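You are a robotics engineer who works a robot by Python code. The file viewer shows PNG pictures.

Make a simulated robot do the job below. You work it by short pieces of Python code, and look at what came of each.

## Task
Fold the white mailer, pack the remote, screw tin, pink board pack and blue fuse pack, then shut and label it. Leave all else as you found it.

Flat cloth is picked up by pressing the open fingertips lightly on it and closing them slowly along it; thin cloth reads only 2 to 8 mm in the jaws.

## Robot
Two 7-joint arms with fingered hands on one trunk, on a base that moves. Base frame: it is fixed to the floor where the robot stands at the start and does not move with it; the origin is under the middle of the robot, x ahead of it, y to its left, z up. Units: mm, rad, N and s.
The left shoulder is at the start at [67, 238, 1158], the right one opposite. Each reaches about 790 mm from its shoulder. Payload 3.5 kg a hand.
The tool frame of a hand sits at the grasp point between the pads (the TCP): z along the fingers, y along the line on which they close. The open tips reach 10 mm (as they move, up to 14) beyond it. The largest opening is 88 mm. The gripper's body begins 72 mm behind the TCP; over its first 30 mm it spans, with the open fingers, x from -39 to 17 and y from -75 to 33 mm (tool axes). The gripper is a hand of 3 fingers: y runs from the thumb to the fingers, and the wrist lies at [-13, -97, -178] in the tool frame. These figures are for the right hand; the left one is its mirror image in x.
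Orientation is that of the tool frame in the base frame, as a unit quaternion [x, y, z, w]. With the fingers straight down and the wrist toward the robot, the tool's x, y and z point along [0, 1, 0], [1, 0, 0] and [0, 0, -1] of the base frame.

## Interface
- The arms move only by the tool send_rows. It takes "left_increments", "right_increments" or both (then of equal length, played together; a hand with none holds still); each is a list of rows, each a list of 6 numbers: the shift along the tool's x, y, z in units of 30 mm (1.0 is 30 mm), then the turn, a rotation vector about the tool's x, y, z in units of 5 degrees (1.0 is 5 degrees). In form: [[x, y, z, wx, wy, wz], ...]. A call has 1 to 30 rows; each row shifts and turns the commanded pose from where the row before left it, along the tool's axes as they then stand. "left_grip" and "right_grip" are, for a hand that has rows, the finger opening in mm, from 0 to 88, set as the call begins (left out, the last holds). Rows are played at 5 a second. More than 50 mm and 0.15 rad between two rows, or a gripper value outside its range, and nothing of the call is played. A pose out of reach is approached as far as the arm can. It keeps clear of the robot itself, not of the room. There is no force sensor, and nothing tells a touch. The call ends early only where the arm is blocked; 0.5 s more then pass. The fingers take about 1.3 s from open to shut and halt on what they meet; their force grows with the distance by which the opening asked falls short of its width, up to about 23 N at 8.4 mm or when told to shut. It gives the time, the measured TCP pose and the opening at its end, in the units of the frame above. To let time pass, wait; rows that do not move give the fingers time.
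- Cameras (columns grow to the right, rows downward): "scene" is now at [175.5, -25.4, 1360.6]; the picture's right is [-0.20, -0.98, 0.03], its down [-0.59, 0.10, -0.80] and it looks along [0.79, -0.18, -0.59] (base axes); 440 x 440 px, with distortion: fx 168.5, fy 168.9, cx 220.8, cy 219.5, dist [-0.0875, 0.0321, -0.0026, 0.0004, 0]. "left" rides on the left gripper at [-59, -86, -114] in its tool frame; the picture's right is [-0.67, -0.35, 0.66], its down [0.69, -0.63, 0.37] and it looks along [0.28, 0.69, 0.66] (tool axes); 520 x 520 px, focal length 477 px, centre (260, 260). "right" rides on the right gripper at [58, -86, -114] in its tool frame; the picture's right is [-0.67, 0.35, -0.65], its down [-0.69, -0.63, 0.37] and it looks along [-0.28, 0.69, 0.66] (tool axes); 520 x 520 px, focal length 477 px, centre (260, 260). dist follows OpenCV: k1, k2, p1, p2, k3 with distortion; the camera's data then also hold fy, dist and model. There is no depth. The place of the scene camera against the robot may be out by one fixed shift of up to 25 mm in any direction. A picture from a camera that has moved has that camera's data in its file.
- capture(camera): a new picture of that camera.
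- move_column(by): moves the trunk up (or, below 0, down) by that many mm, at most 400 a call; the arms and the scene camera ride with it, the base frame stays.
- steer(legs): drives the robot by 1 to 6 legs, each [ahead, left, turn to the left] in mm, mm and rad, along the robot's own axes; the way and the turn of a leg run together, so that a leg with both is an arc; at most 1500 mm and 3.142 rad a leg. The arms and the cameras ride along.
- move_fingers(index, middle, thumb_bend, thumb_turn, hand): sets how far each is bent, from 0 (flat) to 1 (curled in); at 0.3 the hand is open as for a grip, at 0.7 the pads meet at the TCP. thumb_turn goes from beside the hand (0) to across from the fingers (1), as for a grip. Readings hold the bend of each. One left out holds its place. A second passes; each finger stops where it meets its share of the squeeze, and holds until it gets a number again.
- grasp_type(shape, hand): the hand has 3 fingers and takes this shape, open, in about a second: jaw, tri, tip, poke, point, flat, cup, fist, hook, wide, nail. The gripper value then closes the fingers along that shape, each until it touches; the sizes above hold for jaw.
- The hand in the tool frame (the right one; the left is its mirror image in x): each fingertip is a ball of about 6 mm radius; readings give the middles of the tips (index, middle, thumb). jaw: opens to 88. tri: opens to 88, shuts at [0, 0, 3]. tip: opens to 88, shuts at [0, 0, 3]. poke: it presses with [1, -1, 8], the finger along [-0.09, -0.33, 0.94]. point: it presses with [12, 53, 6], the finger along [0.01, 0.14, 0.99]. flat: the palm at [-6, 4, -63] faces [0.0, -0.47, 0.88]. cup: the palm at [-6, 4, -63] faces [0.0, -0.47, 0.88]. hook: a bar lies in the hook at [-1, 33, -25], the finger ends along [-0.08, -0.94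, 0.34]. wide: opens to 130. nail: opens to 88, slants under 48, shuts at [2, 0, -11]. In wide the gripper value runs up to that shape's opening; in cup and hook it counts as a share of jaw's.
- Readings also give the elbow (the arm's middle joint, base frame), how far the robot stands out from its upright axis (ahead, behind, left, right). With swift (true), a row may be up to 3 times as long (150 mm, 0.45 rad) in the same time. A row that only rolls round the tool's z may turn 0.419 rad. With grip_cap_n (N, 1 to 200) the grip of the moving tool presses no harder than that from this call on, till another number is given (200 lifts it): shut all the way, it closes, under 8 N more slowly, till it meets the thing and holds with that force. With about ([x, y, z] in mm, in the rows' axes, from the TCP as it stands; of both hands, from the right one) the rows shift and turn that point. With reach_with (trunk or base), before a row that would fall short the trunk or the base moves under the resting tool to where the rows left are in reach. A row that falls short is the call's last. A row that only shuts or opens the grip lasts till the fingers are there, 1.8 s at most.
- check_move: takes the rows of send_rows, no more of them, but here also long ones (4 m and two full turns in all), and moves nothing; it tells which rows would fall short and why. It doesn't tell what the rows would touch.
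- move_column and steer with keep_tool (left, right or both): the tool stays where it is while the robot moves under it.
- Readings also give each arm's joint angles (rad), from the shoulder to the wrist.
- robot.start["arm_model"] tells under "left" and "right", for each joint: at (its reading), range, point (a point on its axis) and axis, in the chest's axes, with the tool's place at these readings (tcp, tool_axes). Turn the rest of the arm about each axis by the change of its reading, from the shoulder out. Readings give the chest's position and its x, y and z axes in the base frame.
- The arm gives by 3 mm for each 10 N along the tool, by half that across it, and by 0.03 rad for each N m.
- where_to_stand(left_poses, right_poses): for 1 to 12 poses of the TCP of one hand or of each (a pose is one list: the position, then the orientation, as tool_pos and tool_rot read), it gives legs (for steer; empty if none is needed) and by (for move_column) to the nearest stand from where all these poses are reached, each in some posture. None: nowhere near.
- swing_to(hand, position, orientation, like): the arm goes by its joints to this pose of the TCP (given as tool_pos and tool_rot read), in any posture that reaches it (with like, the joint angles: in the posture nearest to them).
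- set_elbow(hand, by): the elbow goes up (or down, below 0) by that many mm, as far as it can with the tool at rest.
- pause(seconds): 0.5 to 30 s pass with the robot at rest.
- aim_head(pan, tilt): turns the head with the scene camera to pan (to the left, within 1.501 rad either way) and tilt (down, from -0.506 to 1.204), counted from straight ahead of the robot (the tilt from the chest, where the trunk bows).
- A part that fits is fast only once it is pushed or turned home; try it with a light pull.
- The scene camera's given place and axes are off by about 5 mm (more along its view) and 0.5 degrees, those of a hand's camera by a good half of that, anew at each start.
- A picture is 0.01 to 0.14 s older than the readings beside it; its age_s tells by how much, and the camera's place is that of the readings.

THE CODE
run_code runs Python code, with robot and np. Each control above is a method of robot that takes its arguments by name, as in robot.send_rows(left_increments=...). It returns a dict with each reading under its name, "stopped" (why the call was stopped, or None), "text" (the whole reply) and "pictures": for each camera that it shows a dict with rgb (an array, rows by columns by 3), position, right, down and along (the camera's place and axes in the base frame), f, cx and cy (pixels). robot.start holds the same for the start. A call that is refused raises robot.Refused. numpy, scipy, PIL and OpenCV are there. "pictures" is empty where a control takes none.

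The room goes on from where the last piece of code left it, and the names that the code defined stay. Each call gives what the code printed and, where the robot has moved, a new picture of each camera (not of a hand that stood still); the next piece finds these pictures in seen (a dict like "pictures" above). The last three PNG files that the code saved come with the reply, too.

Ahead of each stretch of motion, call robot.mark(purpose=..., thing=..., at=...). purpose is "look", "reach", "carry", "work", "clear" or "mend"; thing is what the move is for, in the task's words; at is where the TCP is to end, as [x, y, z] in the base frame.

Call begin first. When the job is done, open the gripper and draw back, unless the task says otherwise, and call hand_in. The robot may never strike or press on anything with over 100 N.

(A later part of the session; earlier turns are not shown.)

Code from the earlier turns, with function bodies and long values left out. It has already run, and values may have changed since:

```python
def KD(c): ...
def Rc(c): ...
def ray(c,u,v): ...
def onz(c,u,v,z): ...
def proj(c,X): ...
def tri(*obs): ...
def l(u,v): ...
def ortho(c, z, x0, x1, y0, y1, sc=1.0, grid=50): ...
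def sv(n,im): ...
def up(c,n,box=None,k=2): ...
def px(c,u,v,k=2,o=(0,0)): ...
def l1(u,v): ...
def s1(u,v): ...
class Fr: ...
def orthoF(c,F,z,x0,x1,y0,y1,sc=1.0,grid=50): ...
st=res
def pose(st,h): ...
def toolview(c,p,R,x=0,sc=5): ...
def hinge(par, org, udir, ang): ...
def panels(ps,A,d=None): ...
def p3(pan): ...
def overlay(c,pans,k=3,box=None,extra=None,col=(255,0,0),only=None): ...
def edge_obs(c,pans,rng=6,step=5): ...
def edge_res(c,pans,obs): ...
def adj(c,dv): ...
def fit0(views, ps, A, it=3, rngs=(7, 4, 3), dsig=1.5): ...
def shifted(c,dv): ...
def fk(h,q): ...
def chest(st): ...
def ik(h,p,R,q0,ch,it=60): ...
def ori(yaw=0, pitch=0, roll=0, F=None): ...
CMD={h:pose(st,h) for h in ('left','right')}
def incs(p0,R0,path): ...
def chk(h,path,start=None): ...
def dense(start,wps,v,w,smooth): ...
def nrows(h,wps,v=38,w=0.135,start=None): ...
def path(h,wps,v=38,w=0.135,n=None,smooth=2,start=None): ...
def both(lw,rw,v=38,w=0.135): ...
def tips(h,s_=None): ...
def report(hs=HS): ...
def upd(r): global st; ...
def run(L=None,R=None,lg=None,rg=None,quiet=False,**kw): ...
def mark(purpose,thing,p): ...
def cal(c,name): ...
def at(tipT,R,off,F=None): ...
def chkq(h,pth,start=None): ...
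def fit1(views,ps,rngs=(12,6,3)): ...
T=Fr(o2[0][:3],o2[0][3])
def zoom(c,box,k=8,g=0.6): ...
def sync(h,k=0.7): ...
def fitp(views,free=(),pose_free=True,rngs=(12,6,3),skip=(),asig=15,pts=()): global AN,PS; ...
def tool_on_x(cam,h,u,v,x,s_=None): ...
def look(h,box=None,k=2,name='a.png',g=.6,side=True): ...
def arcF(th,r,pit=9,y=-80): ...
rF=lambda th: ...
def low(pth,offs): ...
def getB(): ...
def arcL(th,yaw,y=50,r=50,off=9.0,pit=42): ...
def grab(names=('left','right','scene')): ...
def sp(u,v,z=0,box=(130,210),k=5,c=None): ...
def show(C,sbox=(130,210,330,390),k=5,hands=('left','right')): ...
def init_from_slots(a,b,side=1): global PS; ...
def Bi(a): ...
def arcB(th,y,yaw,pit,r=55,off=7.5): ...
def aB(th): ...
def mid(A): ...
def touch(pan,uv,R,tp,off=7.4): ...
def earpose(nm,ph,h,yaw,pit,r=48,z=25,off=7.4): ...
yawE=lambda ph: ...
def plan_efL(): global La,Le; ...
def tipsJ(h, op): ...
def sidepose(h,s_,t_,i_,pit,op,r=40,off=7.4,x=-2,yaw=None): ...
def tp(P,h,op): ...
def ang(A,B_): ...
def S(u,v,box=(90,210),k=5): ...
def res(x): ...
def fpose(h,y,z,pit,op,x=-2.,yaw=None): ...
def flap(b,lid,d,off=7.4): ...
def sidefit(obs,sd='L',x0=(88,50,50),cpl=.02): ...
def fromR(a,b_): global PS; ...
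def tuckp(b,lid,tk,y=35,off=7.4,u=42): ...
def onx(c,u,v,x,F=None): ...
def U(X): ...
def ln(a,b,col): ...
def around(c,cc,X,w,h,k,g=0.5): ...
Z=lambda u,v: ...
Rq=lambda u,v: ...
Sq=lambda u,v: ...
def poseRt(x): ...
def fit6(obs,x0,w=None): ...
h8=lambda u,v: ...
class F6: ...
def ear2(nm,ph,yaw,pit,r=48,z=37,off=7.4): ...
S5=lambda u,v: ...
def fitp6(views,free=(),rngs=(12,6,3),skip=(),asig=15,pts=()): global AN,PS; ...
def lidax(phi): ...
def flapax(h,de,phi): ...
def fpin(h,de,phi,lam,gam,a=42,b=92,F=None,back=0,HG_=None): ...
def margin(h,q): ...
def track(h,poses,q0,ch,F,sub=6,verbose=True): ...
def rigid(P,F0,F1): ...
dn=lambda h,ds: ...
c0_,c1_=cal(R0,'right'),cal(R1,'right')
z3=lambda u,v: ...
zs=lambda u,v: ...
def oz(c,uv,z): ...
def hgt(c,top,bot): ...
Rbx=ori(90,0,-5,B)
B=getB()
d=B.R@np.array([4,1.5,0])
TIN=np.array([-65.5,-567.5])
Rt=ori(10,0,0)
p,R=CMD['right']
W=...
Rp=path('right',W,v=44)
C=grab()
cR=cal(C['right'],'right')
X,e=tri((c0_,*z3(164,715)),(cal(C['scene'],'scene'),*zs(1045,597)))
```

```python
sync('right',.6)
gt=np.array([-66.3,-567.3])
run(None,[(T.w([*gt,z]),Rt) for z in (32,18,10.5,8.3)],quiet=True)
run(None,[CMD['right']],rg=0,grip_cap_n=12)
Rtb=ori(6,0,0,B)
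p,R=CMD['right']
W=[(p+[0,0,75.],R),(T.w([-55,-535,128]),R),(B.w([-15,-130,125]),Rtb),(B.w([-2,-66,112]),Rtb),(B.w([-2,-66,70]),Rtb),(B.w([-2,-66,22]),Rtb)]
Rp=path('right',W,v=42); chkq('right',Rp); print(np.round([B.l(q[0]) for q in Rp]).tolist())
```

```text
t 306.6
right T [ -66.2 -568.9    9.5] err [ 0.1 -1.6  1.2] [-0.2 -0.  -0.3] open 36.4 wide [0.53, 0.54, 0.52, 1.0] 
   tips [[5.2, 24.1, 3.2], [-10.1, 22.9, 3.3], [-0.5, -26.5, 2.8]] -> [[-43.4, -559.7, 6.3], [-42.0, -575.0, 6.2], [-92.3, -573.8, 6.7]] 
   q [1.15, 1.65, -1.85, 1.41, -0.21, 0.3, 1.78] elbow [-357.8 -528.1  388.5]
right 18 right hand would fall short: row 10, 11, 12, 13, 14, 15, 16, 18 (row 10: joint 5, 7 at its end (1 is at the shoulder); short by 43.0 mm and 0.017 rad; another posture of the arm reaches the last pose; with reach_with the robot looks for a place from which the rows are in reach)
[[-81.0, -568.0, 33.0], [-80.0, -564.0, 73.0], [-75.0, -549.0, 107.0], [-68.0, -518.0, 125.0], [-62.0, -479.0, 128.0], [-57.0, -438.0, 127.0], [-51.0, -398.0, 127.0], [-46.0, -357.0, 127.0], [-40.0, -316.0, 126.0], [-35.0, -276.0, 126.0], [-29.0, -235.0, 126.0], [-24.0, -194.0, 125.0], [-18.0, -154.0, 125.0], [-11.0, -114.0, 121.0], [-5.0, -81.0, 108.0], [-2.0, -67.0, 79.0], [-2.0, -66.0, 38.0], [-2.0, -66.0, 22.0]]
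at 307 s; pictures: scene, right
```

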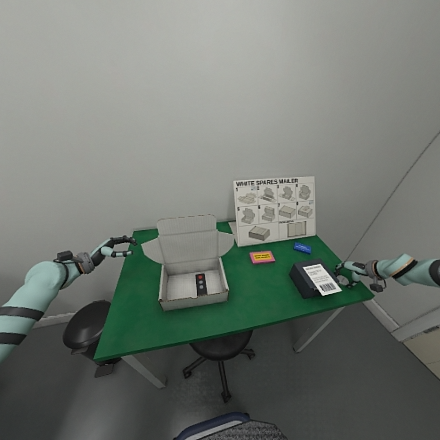

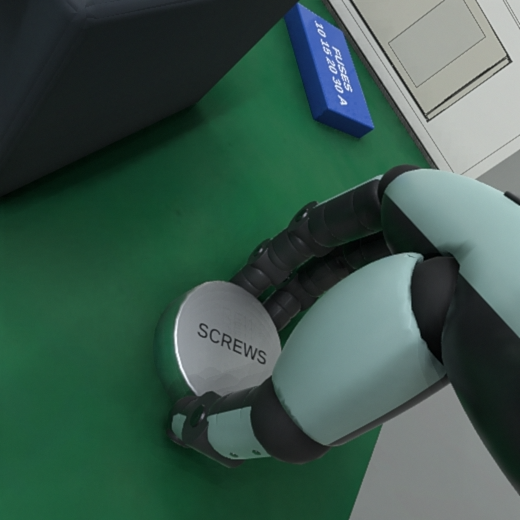

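```python
ch=chest(st); qn=np.array(st['right_joint angles'])
Pa=(T.w([-62,-560,130]),Rt); Pb=(B.w([-20,-110,150]),Rtb)
qa=track('right',[CMD['right'],Pa],qn,ch,T)
for q0 in ([0.9,0.6,-0.5,1.6,1.2,-1.3,1.0],[1.1,0.9,-1.0,1.6,1.2,-1.0,1.0],[1.3,0.9,-1.4,1.6,1.2,-0.8,1.0]):
    qb,ep,er,pts=ik('right',*Pb,q0,ch,200); print('qb',qb.round(2),ep,er,T.l(pts[3]).round())
    for s in np.linspace(0,1,7):
        p,R,pts,_=fk('right',qa+s*(qb-qa)); pw=ch[0]+ch[1]@p; Rw=T.R.T@ch[1]@R
        print('    ',T.l(pw).round(),'tilt',round(np.degrees(np.arccos(-Rw[2,2]))),'z',Rw[:,2].round(2),'yaw',round(np.degrees(np.arctan2(Rw[1,1],Rw[0,1]))))
p,R=CMD['right']
for yaw in (-15,10,40):
  for pit in (-12,0,15):
    for rol in (-15,0,15):
        Rm_=ori(yaw,pit,rol)
        W=[(p+[0,0,75.],R),(T.w([-55,-500,135]),Rm_),(T.w([-40,-380,135]),Rm_),(B.w([-15,-130,125]),Rtb),(B.w([-2,-66,112]),Rtb),(B.w([-2,-66,70]),Rtb),(B.w([-2,-66,22]),Rtb)]
        t_=chk('right',path('right',W,v=42)[:30]); print(yaw,pit,rol,t_[:110].replace('\n',' '))
```

```text
[ 1.1  1.6 -1.8  1.4 -0.2  0.3  1.8] err 0 0 elb [-355. -527.  385.] wr [-160. -597.  186.] cam [-161. -525.  122.]
   [ 1.8  1.9 -2.2  1.6 -0.9  0.5  2.4] err 0 0 elb [-401. -526.  444.] wr [-155. -589.  308.] cam [-157. -518.  244.]
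qb [ 1.   0.7 -0.7  2.   1.3 -2.   1.7] 0.012042177867556712 0.0026093976839437877 [-211. -371.  219.]
     [ -62. -560.  130.] tilt 0 z [ 0. -0. -1.] yaw 10
     [  62. -449.  176.] tilt 21 z [ 0.4  0.  -0.9] yaw 18
     [ 129. -341.  208.] tilt 36 z [ 0.6  0.1 -0.8] yaw 15
     [ 148. -257.  212.] tilt 39 z [ 0.6  0.1 -0.8] yaw 5
     [ 126. -192.  190.] tilt 32 z [ 0.5  0.1 -0.8] yaw -4
     [  70. -142.  162.] tilt 16 z [ 0.3  0.  -1. ] yaw -4
     [   0. -110.  150.] tilt 0 z [ 0. -0. -1.] yaw 5
qb [ 1.3  0.9 -1.1  2.   1.3 -1.7  1.8] 0.031495295005946757 0.0005656944160541545 [-194. -401.  310.]
     [ -62. -560.  130.] tilt 0 z [ 0. -0. -1.] yaw 10
     [  46. -463.  174.] tilt 19 z [ 0.3  0.1 -0.9] yaw 14
     [ 110. -371.  206.] tilt 32 z [ 0.5  0.1 -0.8] yaw 11
     [ 134. -293.  213.] tilt 35 z [ 0.6  0.1 -0.8] yaw 2
     [ 122. -225.  195.] tilt 29 z [ 0.5  0.1 -0.9] yaw -4
     [  74. -162.  167.] tilt 16 z [ 0.3  0.1 -1. ] yaw -3
     [   0. -110.  150.] tilt 0 z [-0.  0. -1.] yaw 5
qb [ 1.5  1.  -1.4  2.   1.3 -1.5  1.8] 0.09118709115766686 0.011743838834151655 [-188. -400.  370.]
     [ -62. -560.  130.] tilt 0 z [ 0. -0. -1.] yaw 10
     [  37. -466.  171.] tilt 17 z [ 0.3  0.1 -0.9] yaw 13
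     [  98. -379.  204.] tilt 29 z [ 0.5  0.2 -0.9] yaw 10
     [ 124. -302.  214.] tilt 33 z [ 0.5  0.2 -0.8] yaw 3
     [ 116. -231.  200.] tilt 28 z [ 0.4  0.2 -0.9] yaw -3
     [  73. -166.  172.] tilt 16 z [ 0.3  0.1 -1. ] yaw -2
     [   0. -110.  150.] tilt 0 z [ 0.  0. -1.] yaw 5
-15 -12 -15 right hand would fall short: row 7, 8, 9, 10, 11, 12, 13, 14, 15, 16, 17, 18, 19 (row 7: joint 5, 7 at its end
-15 -12 0 right hand would fall short: row 8, 9, 10, 11, 12, 13, 14, 15, 16, 17, 18, 19 (row 8: joint 5, 7 at its end (1
-15 -12 15 right hand would fall short: row 9, 10, 11, 12, 13, 14, 15, 16, 17, 18, 19 (row 9: joint 5, 7 at its end (1 is
-15 0 -15 right hand would fall short: row 6, 7, 8, 9, 10, 12, 14, 15, 16, 17, 18, 19 (row 6: joint 5, 7 at its end (1 i
-15 0 0 right hand would fall short: row 7, 8, 9, 10, 11, 12, 13, 14, 15, 16, 17, 18 (row 7: joint 5, 7 at its end (1 
-15 0 15 right hand would fall short: row 9, 10, 11, 12, 13, 14, 15, 16, 17, 18, 19 (row 9: joint 5, 7 at its end (1 is
-15 15 -15 right hand would fall short: row 6, 7, 8, 9, 10, 16, 17, 18, 19 (row 6: joint 5, 7 at its end (1 is at the sho
-15 15 0 right hand would fall short: row 7, 8, 9, 10, 11, 12, 13, 14, 15, 16, 17, 18 (row 7: joint 5, 7 at its end (1 
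-15 15 15 right hand would fall short: row 14, 15, 16, 17, 18, 19, 20 (row 14: joint 1, 2 at its end (1 is at the should
10 -12 -15 right hand would fall short: row 9, 10, 11, 12, 13, 14, 15, 16, 17 (row 9: joint 5, 7 at its end (1 is at the 
10 -12 0 right hand would fall short: row 10, 11, 12, 13, 14, 15, 16, 17 (row 10: joint 5, 7 at its end (1 is at the sh
10 -12 15 right hand would fall short: row 11, 12, 13, 14, 15, 16, 17 (row 11: joint 5, 7 at its end (1 is at the should
10 0 -15 right hand would fall short: row 8, 9, 10, 11, 12, 13, 14, 15, 16, 18 (row 8: joint 5, 7 at its end (1 is at t
10 0 0 right hand would fall short: row 10, 11, 12, 13, 14, 15, 16, 17 (row 10: joint 5, 7 at its end (1 is at the sh
10 0 15 right hand would fall short: row 10, 11, 12, 13, 14, 15, 16, 17 (row 10: joint 5, 7 at its end (1 is at the sh
10 15 -15 right hand would fall short: row 8, 9, 10, 11, 12, 13, 14, 15, 16, 17 (row 8: joint 5, 7 at its end (1 is at t
10 15 0 right hand would fall short: row 12, 13, 14, 15, 16, 17, 18 (row 12: joint 1, 2 at its end (1 is at the should
10 15 15 every row is in reach right fingertips at the last pose, as now bent (base frame): [[809.0, 212.0, 822.0], [80
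40 -12 -15 right hand would fall short: row 14, 15, 16, 17, 18, 19, 21 (row 14: joint 5, 7 at its end (1 is at the should
40 -12 0 right hand would fall short: row 14, 15, 16, 17, 18, 19 (row 14: joint 5, 7 at its end (1 is at the shoulder);
40 -12 15 right hand would fall short: row 14, 15, 16, 17, 18, 19 (row 14: joint 5, 7 at its end (1 is at the shoulder);
40 0 -15 right hand would fall short: row 13, 14, 15, 16, 17, 18, 20 (row 13: joint 5, 7 at its end (1 is at the should
40 0 0 right hand would fall short: row 14, 15, 16, 17, 18, 20 (row 14: joint 5, 7 at its end (1 is at the shoulder);
40 0 15 right hand would fall short: row 14, 15, 16, 17, 18, 19 (row 14: joint 5, 7 at its end (1 is at the shoulder);
40 15 -15 every row is in reach right fingertips at the last pose, as now bent (base frame): [[809.0, 212.0, 822.0], [80
40 15 0 every row is in reach right fingertips at the last pose, as now bent (base frame): [[809.0, 211.0, 822.0], [80
40 15 15 every row is in reach right fingertips at the last pose, as now bent (base frame): [[809.0, 211.0, 822.0], [80
at 307 s; pictures: scene
```

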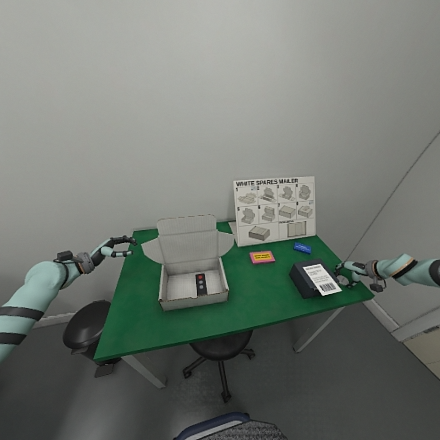

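```python
def tinpath(yaw,pit,rol):
    Rm_=ori(yaw,pit,rol)
    W=[(p+[0,0,70.],ori(14,4,0)),(T.w([-52,-510,135]),Rm_),(T.w([-35,-380,135]),Rm_),(B.w([-15,-130,125]),Rtb),(B.w([-2,-66,112]),Rtb),(B.w([-2,-66,70]),Rtb),(B.w([-2,-66,22]),Rtb)]
    return path('right',W,v=42)
for a_ in [(35,20,5),(25,20,5),(35,14,5),(45,20,5),(35,20,-5),(35,26,5),(35,20,15)]:
    print(a_,chk('right',tinpath(*a_))[:100].replace('\n',' '))
Rp=tinpath(35,20,5)
track('right',Rp[1::2]+[Rp[-1]],qn,ch,B,sub=6)
```

```text
(35, 20, 5) every row is in reach right fingertips at the last pose, as now bent (base frame): [[809.0, 211.0, 8
(25, 20, 5) every row is in reach right fingertips at the last pose, as now bent (base frame): [[809.0, 211.0, 8
(35, 14, 5) every row is in reach right fingertips at the last pose, as now bent (base frame): [[809.0, 211.0, 8
(45, 20, 5) every row is in reach right fingertips at the last pose, as now bent (base frame): [[809.0, 211.0, 8
(35, 20, -5) every row is in reach right fingertips at the last pose, as now bent (base frame): [[809.0, 212.0, 8
(35, 26, 5) every row is in reach right fingertips at the last pose, as now bent (base frame): [[809.0, 212.0, 8
(35, 20, 15) every row is in reach right fingertips at the last pose, as now bent (base frame): [[809.0, 212.0, 8
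   [ 1.2  1.8 -1.8  1.5 -0.3  0.4  1.7] err 0 0 elb [-398. -535.  413.] wr [-182. -607.  238.] cam [-186. -534.  176.]
   [ 1.2  1.8 -1.7  1.5 -0.1  0.7  1.4] err 0 0 elb [-409. -536.  419.] wr [-183. -616.  260.] cam [-194. -539.  204.]
   [ 1.2  1.8 -1.7  1.5 -0.1  0.8  1.2] err 0 0 elb [-407. -536.  419.] wr [-174. -608.  267.] cam [-193. -529.  216.]
   [ 1.2  1.8 -1.6  1.7 -0.   0.6  1.3] err 0 0 elb [-406. -534.  423.] wr [-164. -538.  267.] cam [-184. -459.  217.]
   [ 1.5  1.7 -1.8  1.9 -0.3  0.2  1.8] err 0 0 elb [-384. -528.  428.] wr [-156. -447.  273.] cam [-172. -368.  221.]
   [ 2.1  1.4 -2.5  2.1  0.  -0.3  2.2] err 0 0 elb [-300. -466.  492.] wr [-144. -340.  286.] cam [-153. -263.  230.]
   [ 2.2  1.  -2.5  2.1  0.5 -0.6  2.3] err 0 0 elb [-234. -367.  527.] wr [-127. -233.  296.] cam [-128. -158.  236.]
   [ 2.3  0.6 -2.5  1.9  0.9 -0.6  2.4] err 0 0 elb [-209. -248.  541.] wr [-106. -134.  298.] cam [-103.  -63.  234.]
   [ 2.2  0.4 -2.5  1.8  1.  -0.6  2.5] err 0 0 elb [-193. -194.  505.] wr [-97. -89. 255.] cam [-94. -18. 192.]
   [ 2.1  0.3 -2.5  1.7  0.8 -0.6  2.6] err 0 0 elb [-175. -190.  457.] wr [-97. -89. 200.] cam [-94. -17. 136.]
   [ 2.1  0.3 -2.5  1.7  0.8 -0.6  2.6] err 0 0 elb [-175. -190.  457.] wr [-97. -89. 200.] cam [-94. -17. 136.]
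at 307 s; pictures: scene
```

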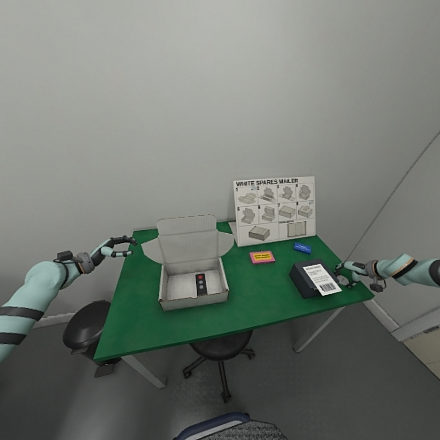

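```python
Rm_=ori(33,20,5)
W=[(p+[0,0,70.],ori(14,4,0)),(T.w([-52,-510,135]),Rm_),(T.w([-35,-380,135]),Rm_),(B.w([-12,-130,125]),ori(8,2,0,B)),(B.w([-2,-68,108]),Rtb),(B.w([-2,-66,88]),Rtb)]
Rp=path('right',W,v=42); chkq('right',Rp)
mark('carry','screw tin',B.w([-2,-66,12]))
run(None,Rp)
C=grab(); cR=cal(C['right'],'right')
sv('a.png',orthoF(cR,B,10,-90,90,-130,60,sc=5,grid=20))
```

```text
right 18 every row is in reach
t 311.4
right T [ 20.2 -68.1  88. ] err [ 1.5 -2.   0. ] [-0.2 -0.1  0.1] open 35.1 wide [0.54, 0.56, 0.55, 1.0] 
   tips [[6.2, 23.0, 2.6], [-9.7, 21.5, 3.0], [-0.9, -26.5, 1.5]] -> [[42.5, -59.8, 85.4], [42.5, -75.8, 85.1], [-6.1, -71.6, 86.5]] 
   q [1.99, 0.66, -2.13, 1.83, 1.14, -0.92, 2.15] elbow [-157.7 -286.2  466.7]
at 311 s; pictures: scene, right, a.png
```

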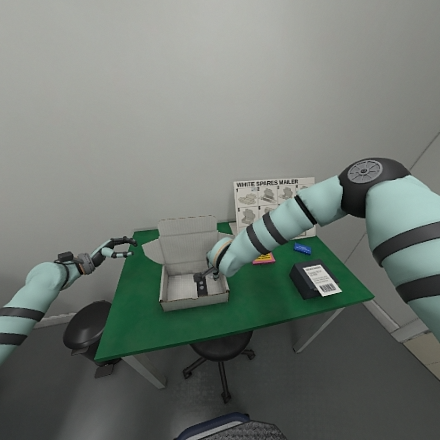

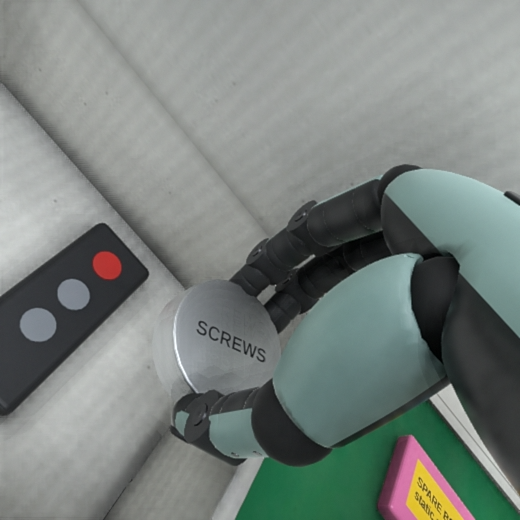

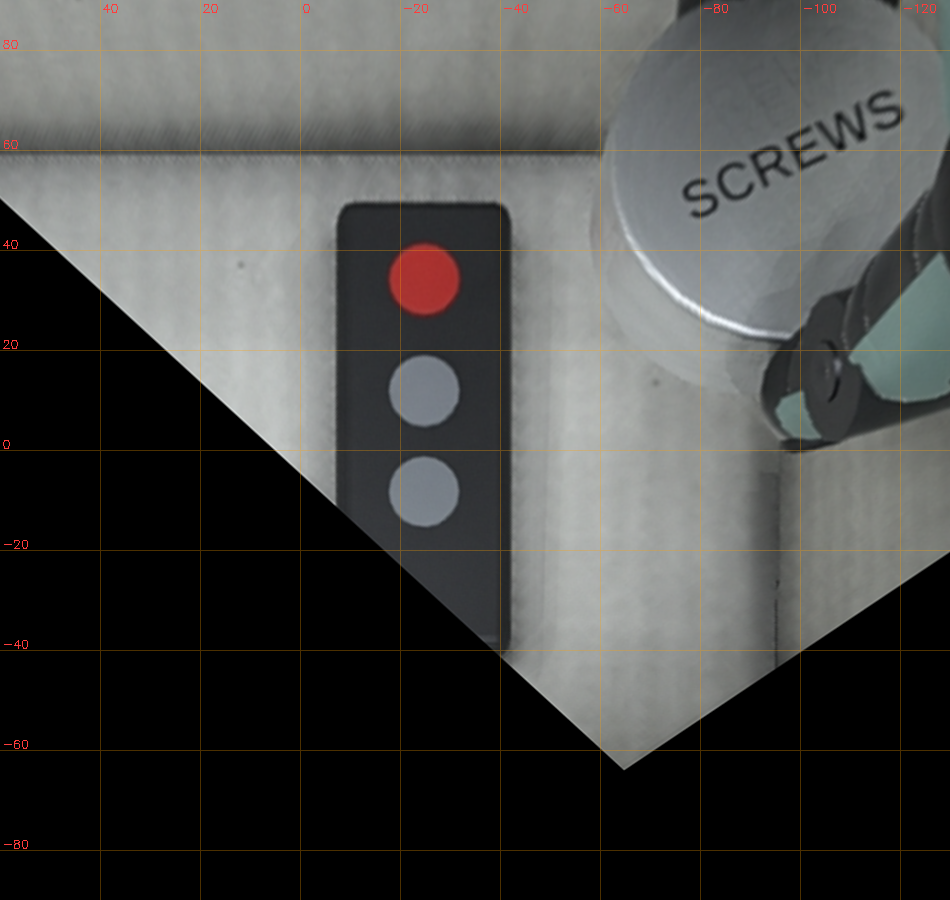

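```python
p,R=CMD['right']; d=B.R@np.array([0,1.0,0])
run(None,[(p+d+[0,0,z-88.],R) for z in (70,45,26,15.5,11.8)],quiet=True)
mark('clear','screw tin',CMD['right'][0])
run(None,[CMD['right']],rg=54)
PINK=np.array([108.,-299.]); Rpk=ori(-5,0,-5)
p,R=CMD['right']
W=[(p+[0,0,65.],R),(B.w([-8,-85,120]),R),(T.w([25,-215,118]),Rpk),(T.w([PINK[0]-8,PINK[1]+3,90]),Rpk),(T.w([*PINK,52]),Rpk)]
Rp=path('right',W,v=42); chkq('right',Rp); print(np.round([B.l(q[0]) for q in Rp]).tolist())
FUSE=np.array([127,-511.5]); Rfu=ori(-36,0,0)
chain=[(p+[0,0,100.],R),(T.w([25,-215,118]),Rpk),(T.w([*PINK,9]),Rpk),(T.w([*PINK,120]),Rpk),(B.w([-10,-200,130]),ori(35,0,-5)),(B.w([0,42,120]),Rbx),(B.w([0,42,12]),Rbx),(B.w([0,42,120]),Rbx),(B.w([-10,-200,130]),ori(35,0,-5)),(T.w([*FUSE,110]),Rfu),(T.w([*FUSE,8]),Rfu)]
print(chk('right',chain))
```

```text
t 314.0
right T [ 19.4 -66.8  13.1] err [ 0.7 -1.6  1.3] [-0.2 -0.1  0.1] open 53.6 wide [0.46, 0.46, 0.46, 0.99] 
   tips [[4.7, 31.8, 2.8], [-7.9, 32.0, 2.9], [-0.3, -34.3, 2.7]] -> [[50.6, -59.1, 10.3], [52.0, -71.7, 10.3], [-14.7, -70.4, 10.3]] 
   q [1.83, 0.57, -2.15, 1.71, 0.97, -0.92, 2.26] elbow [-144.6 -271.4  403.2]
right 11 every row is in reach
[[-2.0, -65.0, 36.0], [-3.0, -69.0, 74.0], [-5.0, -84.0, 105.0], [-5.0, -115.0, 119.0], [-1.0, -154.0, 119.0], [5.0, -193.0, 118.0], [20.0, -226.0, 113.0], [45.0, -255.0, 104.0], [69.0, -281.0, 91.0], [86.0, -295.0, 66.0], [90.0, -298.0, 52.0]]
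every row is in reach
right fingertips at the last pose, as now bent (base frame): [[781.0, -269.0, 807.0], [770.0, -277.0, 808.0], [738.0, -219.0, 808.0]]
at 314 s; pictures: scene, right
```

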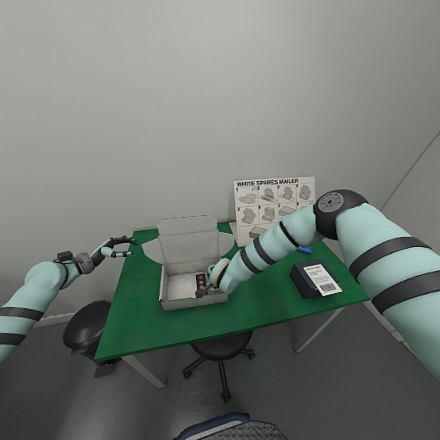

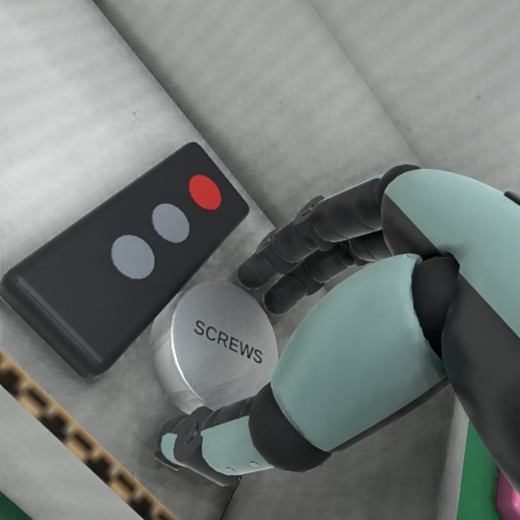

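```python
mark('reach','pink board pack',T.w([*PINK,9]))
run(None,Rp,rg=72)
C=grab(); cR=cal(C['right'],'right')
sv('a.png',np.hstack([orthoF(cR,T,12,50,170,-370,-230,sc=5,grid=10),orthoF(c1_,T,12,50,170,-370,-230,sc=5,grid=10)]))
sv('b.png',zoom(C['scene'],(140,200,370,330),6,.7))
```

```text
t 317.3
right T [ 106.9 -298.9   52.7] err [-1.1  0.1  0.7] [-0.   0.1 -0.1] open 73.2 wide [0.38, 0.37, 0.37, 0.98] 
   tips [[4.6, 41.4, 4.2], [-9.8, 42.4, 3.1], [-0.8, -43.8, 2.9]] -> [[148.5, -298.4, 48.0], [148.2, -312.6, 50.4], [63.2, -296.1, 50.0]] 
   q [1.73, 1.0, -2.11, 1.48, 1.18, -0.69, 1.58] elbow [-188.7 -399.2  411.3]
at 317 s; pictures: scene, right, a.png, b.png
```

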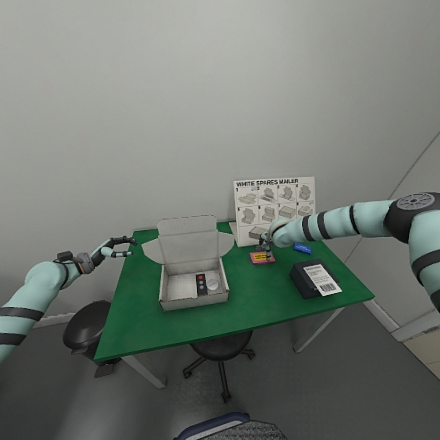

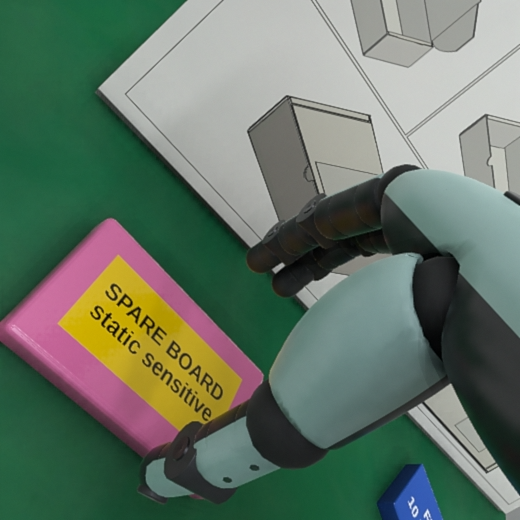

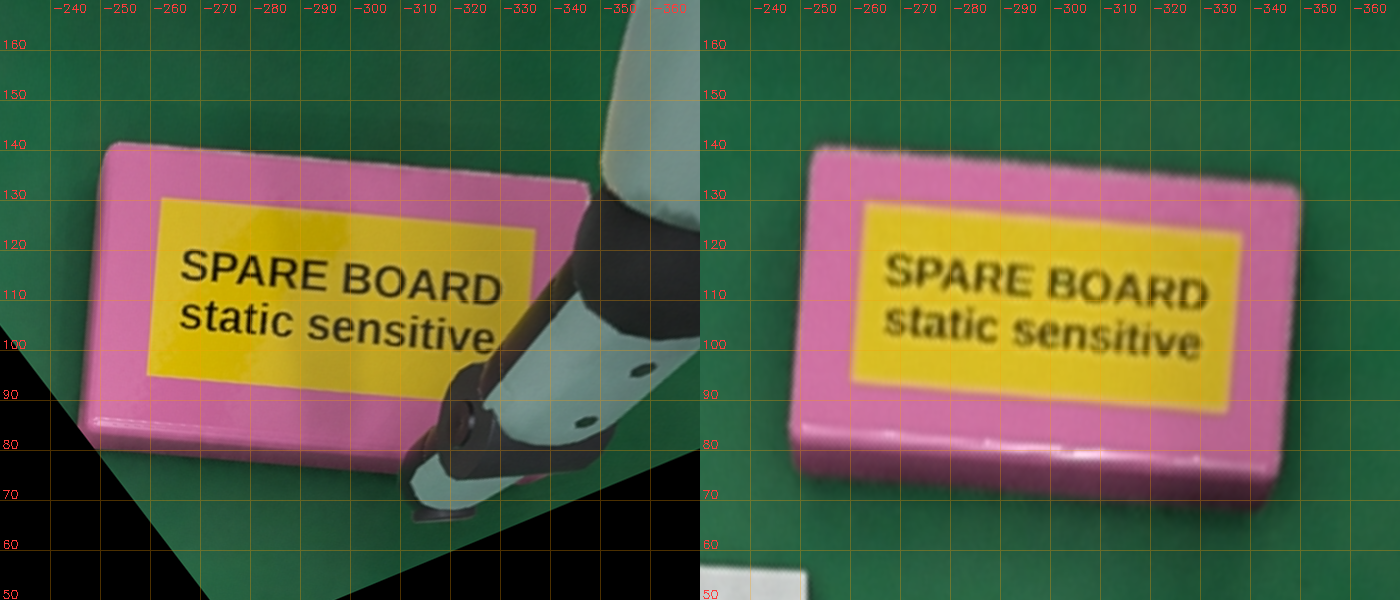

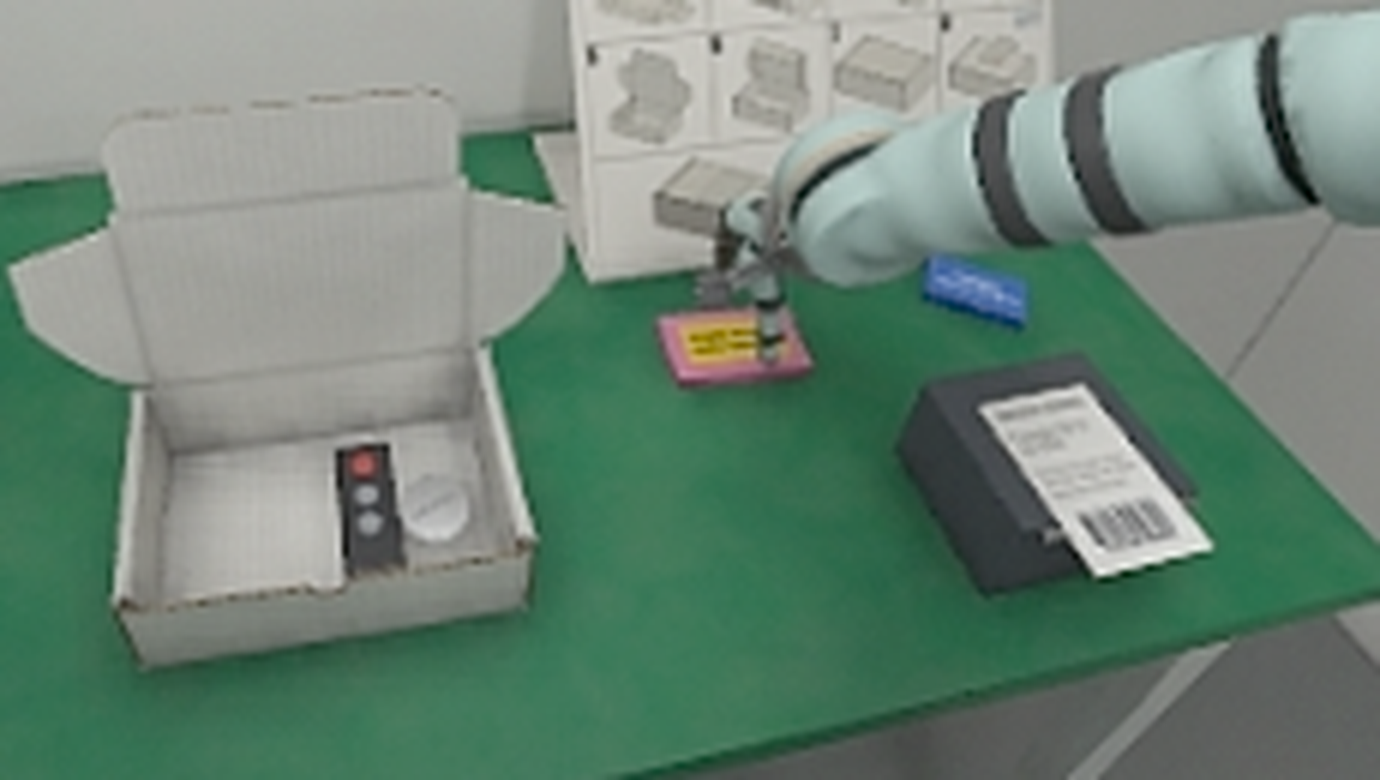

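```python
sync('right',.6)
gt=np.array([109.2,-297.0])
run(None,[(T.w([*gt,z]),Rpk) for z in (35,20,11.5,8.8)],quiet=True)
run(None,[CMD['right']],rg=0,grip_cap_n=12)
p,R=CMD['right']
W=[(p+T.R@np.array([-8,0,50.]),R),(T.w([30,-270,115]),ori(20,0,-5)),(B.w([-14,-150,122]),ori(55,0,-5,B)),(B.w([-4,-30,120]),ori(82,0,-5,B)),(B.w([4,43,112]),Rbx),(B.w([4,43,70]),Rbx),(B.w([4,43,34]),Rbx)]
Rp=path('right',W,v=40); chkq('right',Rp); print(np.round([B.l(q[0]) for q in Rp]).tolist())
for P in Rp:
    pts_=np.array([[a,b_,0] for a in (-49,49) for b_ in (-30,30)]+[[0,55,-30],[-24,55,-30],[20,55,-30]])@P[1].T+P[0]; q=B.l(pts_); m=q[:,1]>-175
    print(round(q[m,0].max()) if m.any() else None,end=' ')
```

```text
t 319.8
right T [ 109.5 -297.2    9.6] err [ 0.3 -0.2  0.8] [-0.   0.1  0.1] open 56.7 wide [0.45, 0.45, 0.44, 0.99] 
   tips [[4.8, 33.4, 3.3], [-8.6, 33.6, 2.6], [-0.4, -33.2, 3.4]] -> [[143.2, -295.6, 5.8], [142.2, -308.8, 7.7], [76.4, -295.0, 6.3]] 
   q [1.63, 0.93, -2.09, 1.39, 1.09, -0.65, 1.64] elbow [-180.6 -387.5  379.5]
right 18 every row is in reach
[[87.0, -296.0, 31.0], [75.0, -293.0, 60.0], [56.0, -286.0, 80.0], [35.0, -278.0, 97.0], [17.0, -267.0, 110.0], [7.0, -247.0, 116.0], [1.0, -221.0, 118.0], [-4.0, -195.0, 119.0], [-10.0, -170.0, 121.0], [-12.0, -141.0, 122.0], [-11.0, -109.0, 121.0], [-8.0, -77.0, 121.0], [-5.0, -43.0, 120.0], [-2.0, -8.0, 117.0], [2.0, 25.0, 110.0], [4.0, 42.0, 86.0], [4.0, 43.0, 49.0], [4.0, 43.0, 34.0]]
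None None None None None None 34 51 42 45 46 48 49 50 52 53 53 53
at 320 s; pictures: scene, right
```

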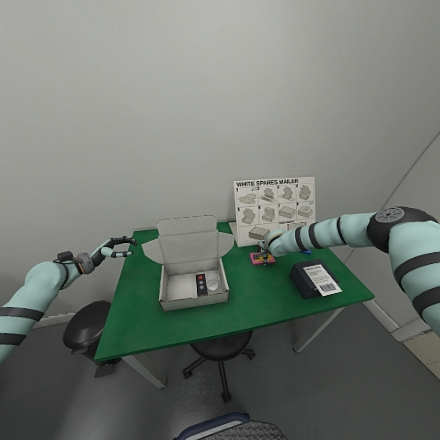

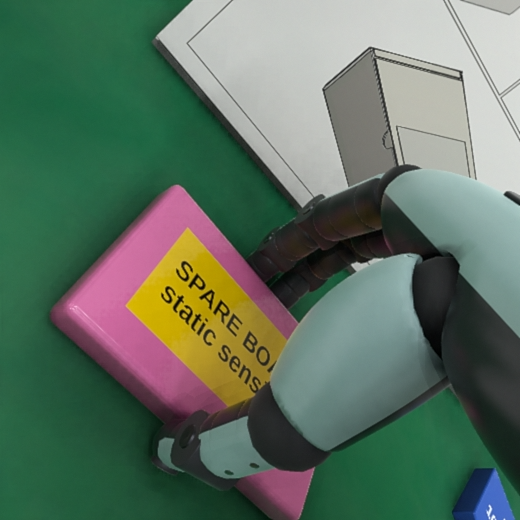

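```python
mark('carry','pink board pack',B.w([4,43,12]))
run(None,Rp)
C=grab(); cR=cal(C['right'],'right')
p,R=pose(st,'right'); print(B.l(p))
sv('a.png',np.hstack([orthoF(cR,B,B.l(p)[2]+3,-80,80,-40,110,sc=5,grid=20),orthoF(cR,B,0,-80,80,-40,110,sc=5,grid=20)]))
```

```text
t 324.5
right T [27.3 39.7 35.3] err [ 1.3 -3.1  1.3] [ 0.2 -0.1 -0. ] open 56.1 wide [0.45, 0.45, 0.45, 0.99] 
   tips [[4.6, 32.9, 4.0], [-10.8, 33.4, 3.1], [-0.4, -33.2, 3.4]] -> [[23.5, 72.6, 31.0], [38.7, 72.9, 33.3], [27.5, 6.5, 31.8]] 
   q [1.53, 0.49, -1.61, 1.21, 2.22, -0.72, -0.65] elbow [-145.3 -269.7  322.1]
[ 5.3 39.9 35.3]
at 325 s; pictures: scene, right, a.png
```

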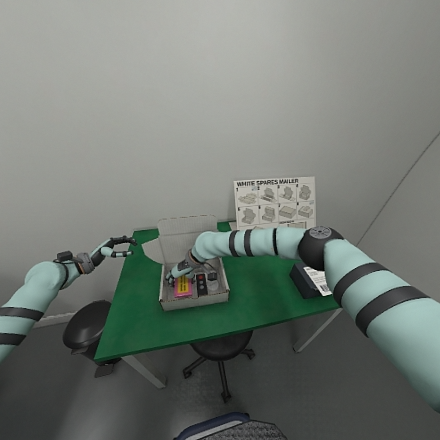

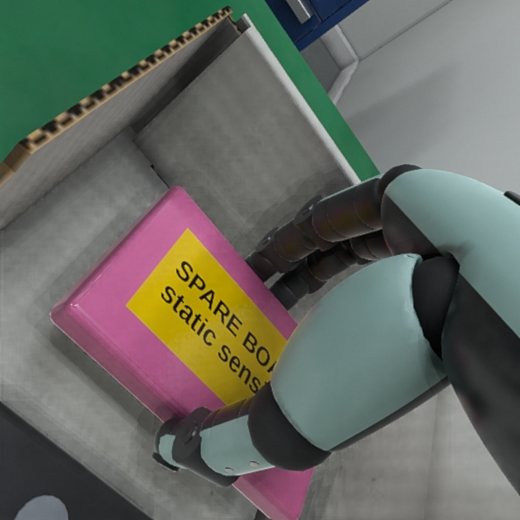

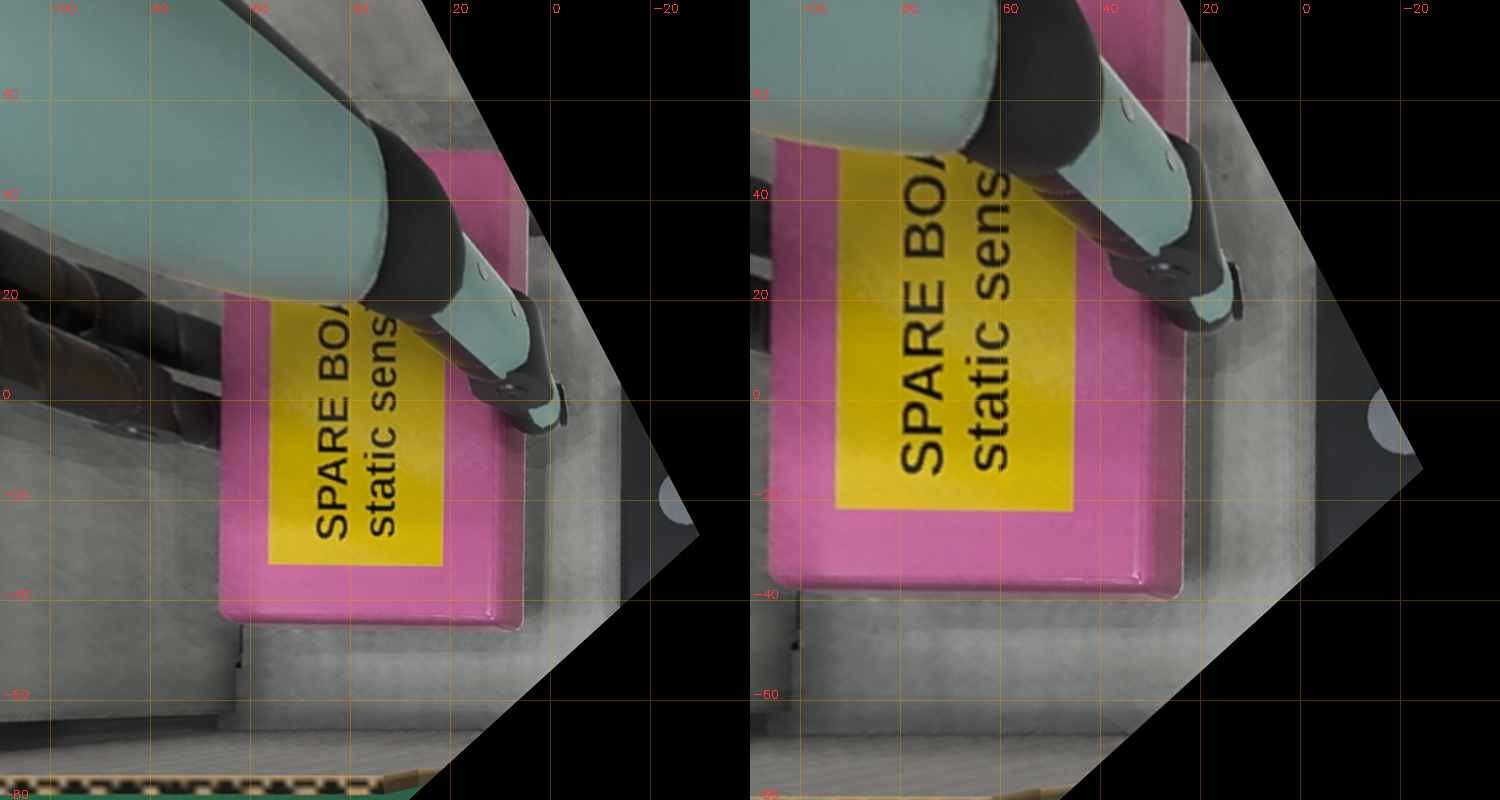

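```python
p,R=CMD['right']; d=B.R@np.array([0,2.0,0])
run(None,[(p+d*k+[0,0,z-35.3],R) for z,k in ((24,.6),(15.5,1),(12,1))],quiet=True)
mark('clear','pink board pack',CMD['right'][0])
run(None,[CMD['right']],rg=69)
p,R=CMD['right']
W=[(p+[0,0,62.],R),(B.w([-6,25,122]),ori(84,0,-5,B)),(B.w([-14,-170,128]),ori(42,0,-3,B)),(T.w([60,-390,128]),ori(-12,0,0)),(T.w([FUSE[0]-6,FUSE[1]+6,100]),Rfu),(T.w([*FUSE,52]),Rfu)]
Rp=path('right',W,v=44); chkq('right',Rp); print(np.round([B.l(q[0]) for q in Rp]).tolist())
```

```text
t 326.9
right T [26.6 44.  13.1] err [ 0.6 -0.8  2.4] [-0.   0.  -0.2] open 70.1 wide [0.38, 0.39, 0.39, 0.98] 
   tips [[5.0, 41.1, 4.2], [-10.1, 40.7, 4.1], [-0.2, -41.0, 3.2]] -> [[22.6, 85.1, 8.5], [37.6, 84.5, 9.9], [26.5, 3.0, 10.0]] 
   q [1.48, 0.45, -1.6, 1.15, 2.2, -0.71, -0.7] elbow [-146.2 -263.3  302.6]
right 21 every row is in reach
[[4.0, 45.0, 36.0], [1.0, 40.0, 77.0], [-4.0, 24.0, 109.0], [-7.0, -4.0, 123.0], [-9.0, -39.0, 124.0], [-10.0, -73.0, 125.0], [-11.0, -107.0, 126.0], [-13.0, -142.0, 127.0], [-11.0, -175.0, 128.0], [-5.0, -206.0, 128.0], [3.0, -237.0, 128.0], [11.0, -267.0, 128.0], [19.0, -298.0, 128.0], [27.0, -328.0, 128.0], [35.0, -358.0, 128.0], [46.0, -390.0, 126.0], [62.0, -424.0, 119.0], [81.0, -460.0, 111.0], [99.0, -491.0, 97.0], [109.0, -507.0, 68.0], [112.0, -510.0, 52.0]]
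at 327 s; pictures: scene, right
```

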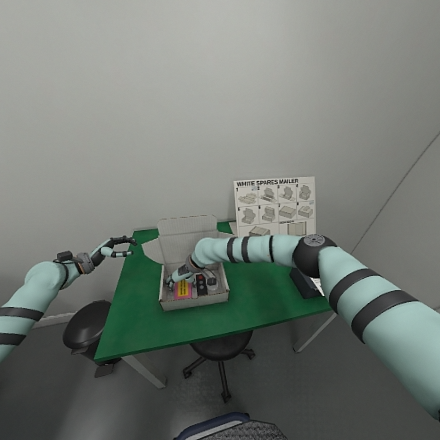

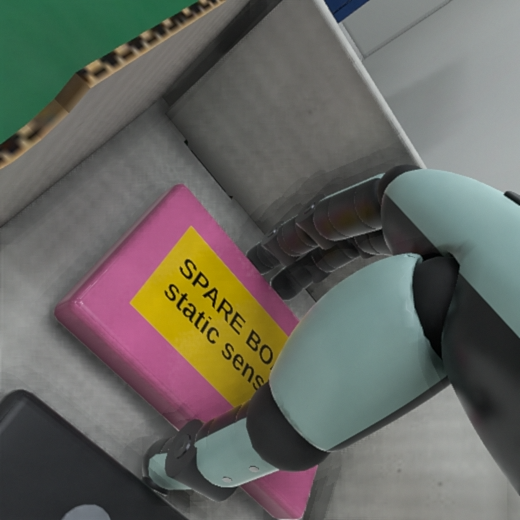

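```python
mark('reach','blue fuse pack',T.w([*FUSE,9]))
run(None,Rp)
C=grab(); cR=cal(C['right'],'right')
sv('a.png',np.hstack([orthoF(cR,T,8.5,70,190,-580,-440,sc=5,grid=10),orthoF(c0_,T,8.5,70,190,-580,-440,sc=5,grid=10)]))
sv('b.png',zoom(C['scene'],(140,200,370,330),6,.7))
```

```text
t 332.0
right T [ 128.3 -513.    54.4] err [ 1.3 -1.5  2.4] [ 0.  -0.3  0.1] open 70.2 wide [0.38, 0.39, 0.39, 0.98] 
   tips [[5.0, 41.1, 4.2], [-10.1, 40.7, 4.1], [-0.2, -41.0, 3.2]] -> [[164.6, -533.1, 50.4], [155.4, -545.1, 50.4], [95.0, -489.1, 51.1]] 
   q [1.54, 1.1, -2.05, 0.96, 1.66, -0.64, 1.28] elbow [-210.1 -436.4  374.9]
at 332 s; pictures: scene, right, a.png, b.png
```

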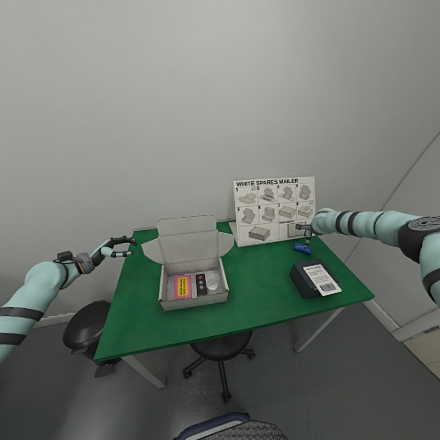

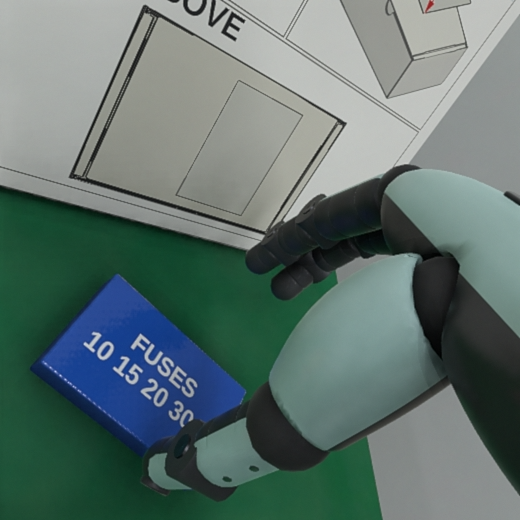

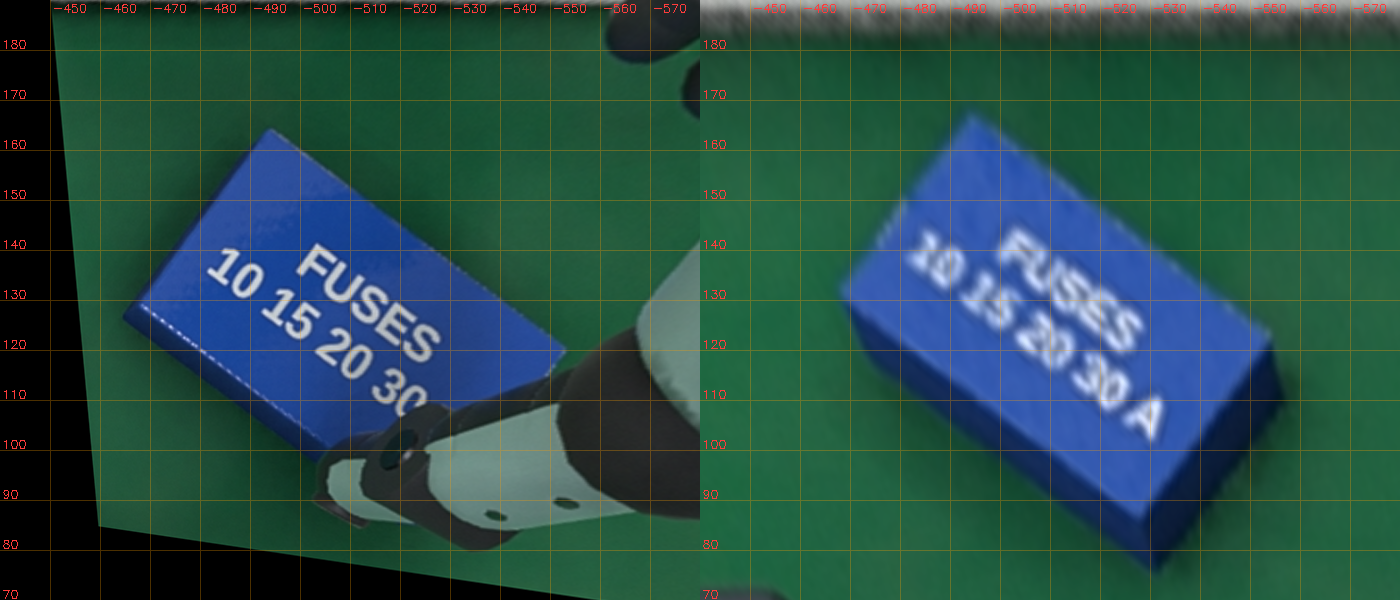

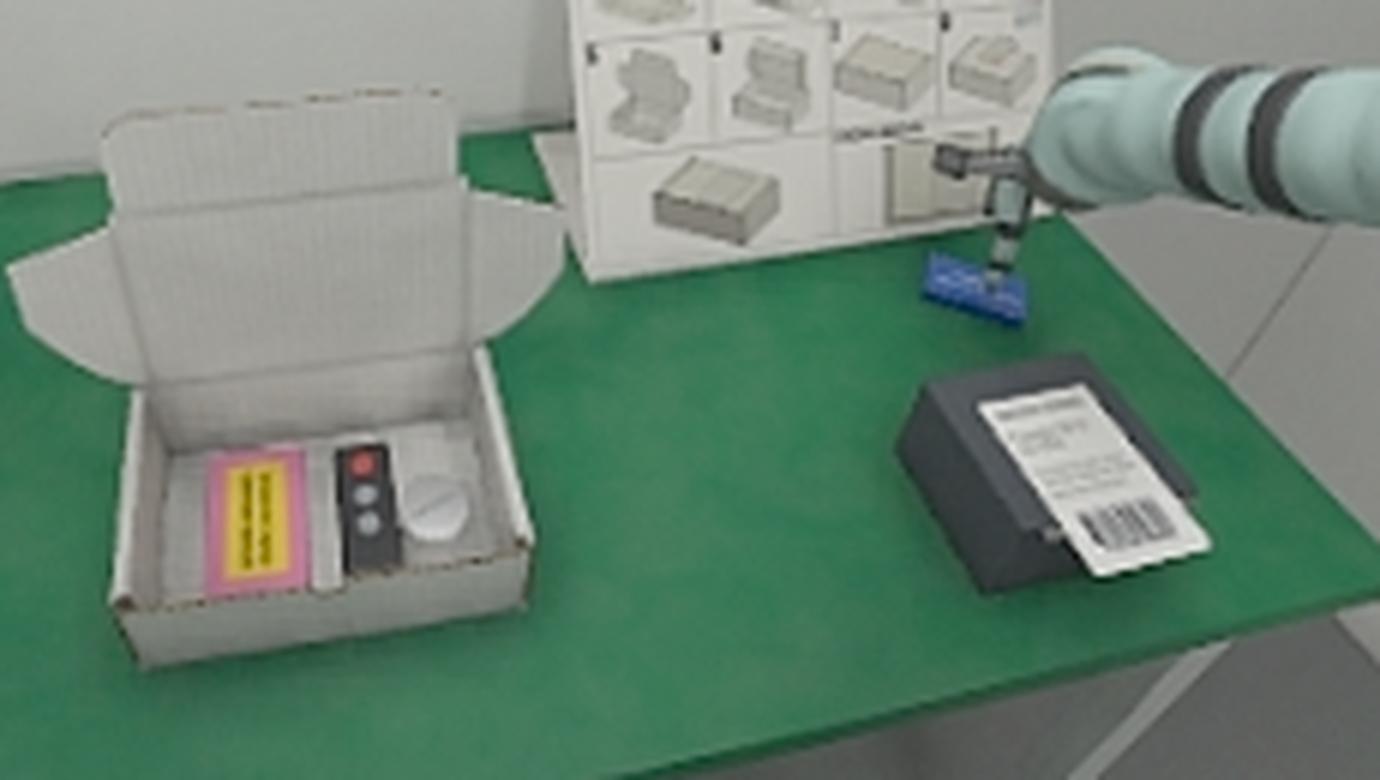

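```python
Cfuse=C
sync('right',.8)
gt=np.array([125.3,-509.8])
run(None,[(T.w([*gt,z]),Rfu) for z in (36,20,11,8.0)],rg=57,quiet=True)
run(None,[CMD['right']],rg=0,grip_cap_n=12)
sv('a.png',zoom(Cfuse['right'],(50,0,370,260),5,.7))
```

```text
t 334.2
right T [ 124.5 -509.6    7.1] err [-0.8  0.2 -0.9] [ 0.  -0.4 -0.1] open 45.8 wide [0.48, 0.51, 0.48, 1.0] 
   tips [[5.4, 30.2, 3.7], [-10.4, 26.2, 3.1], [-0.2, -28.4, 3.4]] -> [[152.1, -523.0, 3.6], [139.5, -533.4, 4.1], [101.4, -493.0, 3.5]] 
   q [1.44, 1.03, -2.04, 0.88, 1.61, -0.56, 1.3] elbow [-206.6 -424.5  341.4]
at 334 s; pictures: scene, right, a.png
```

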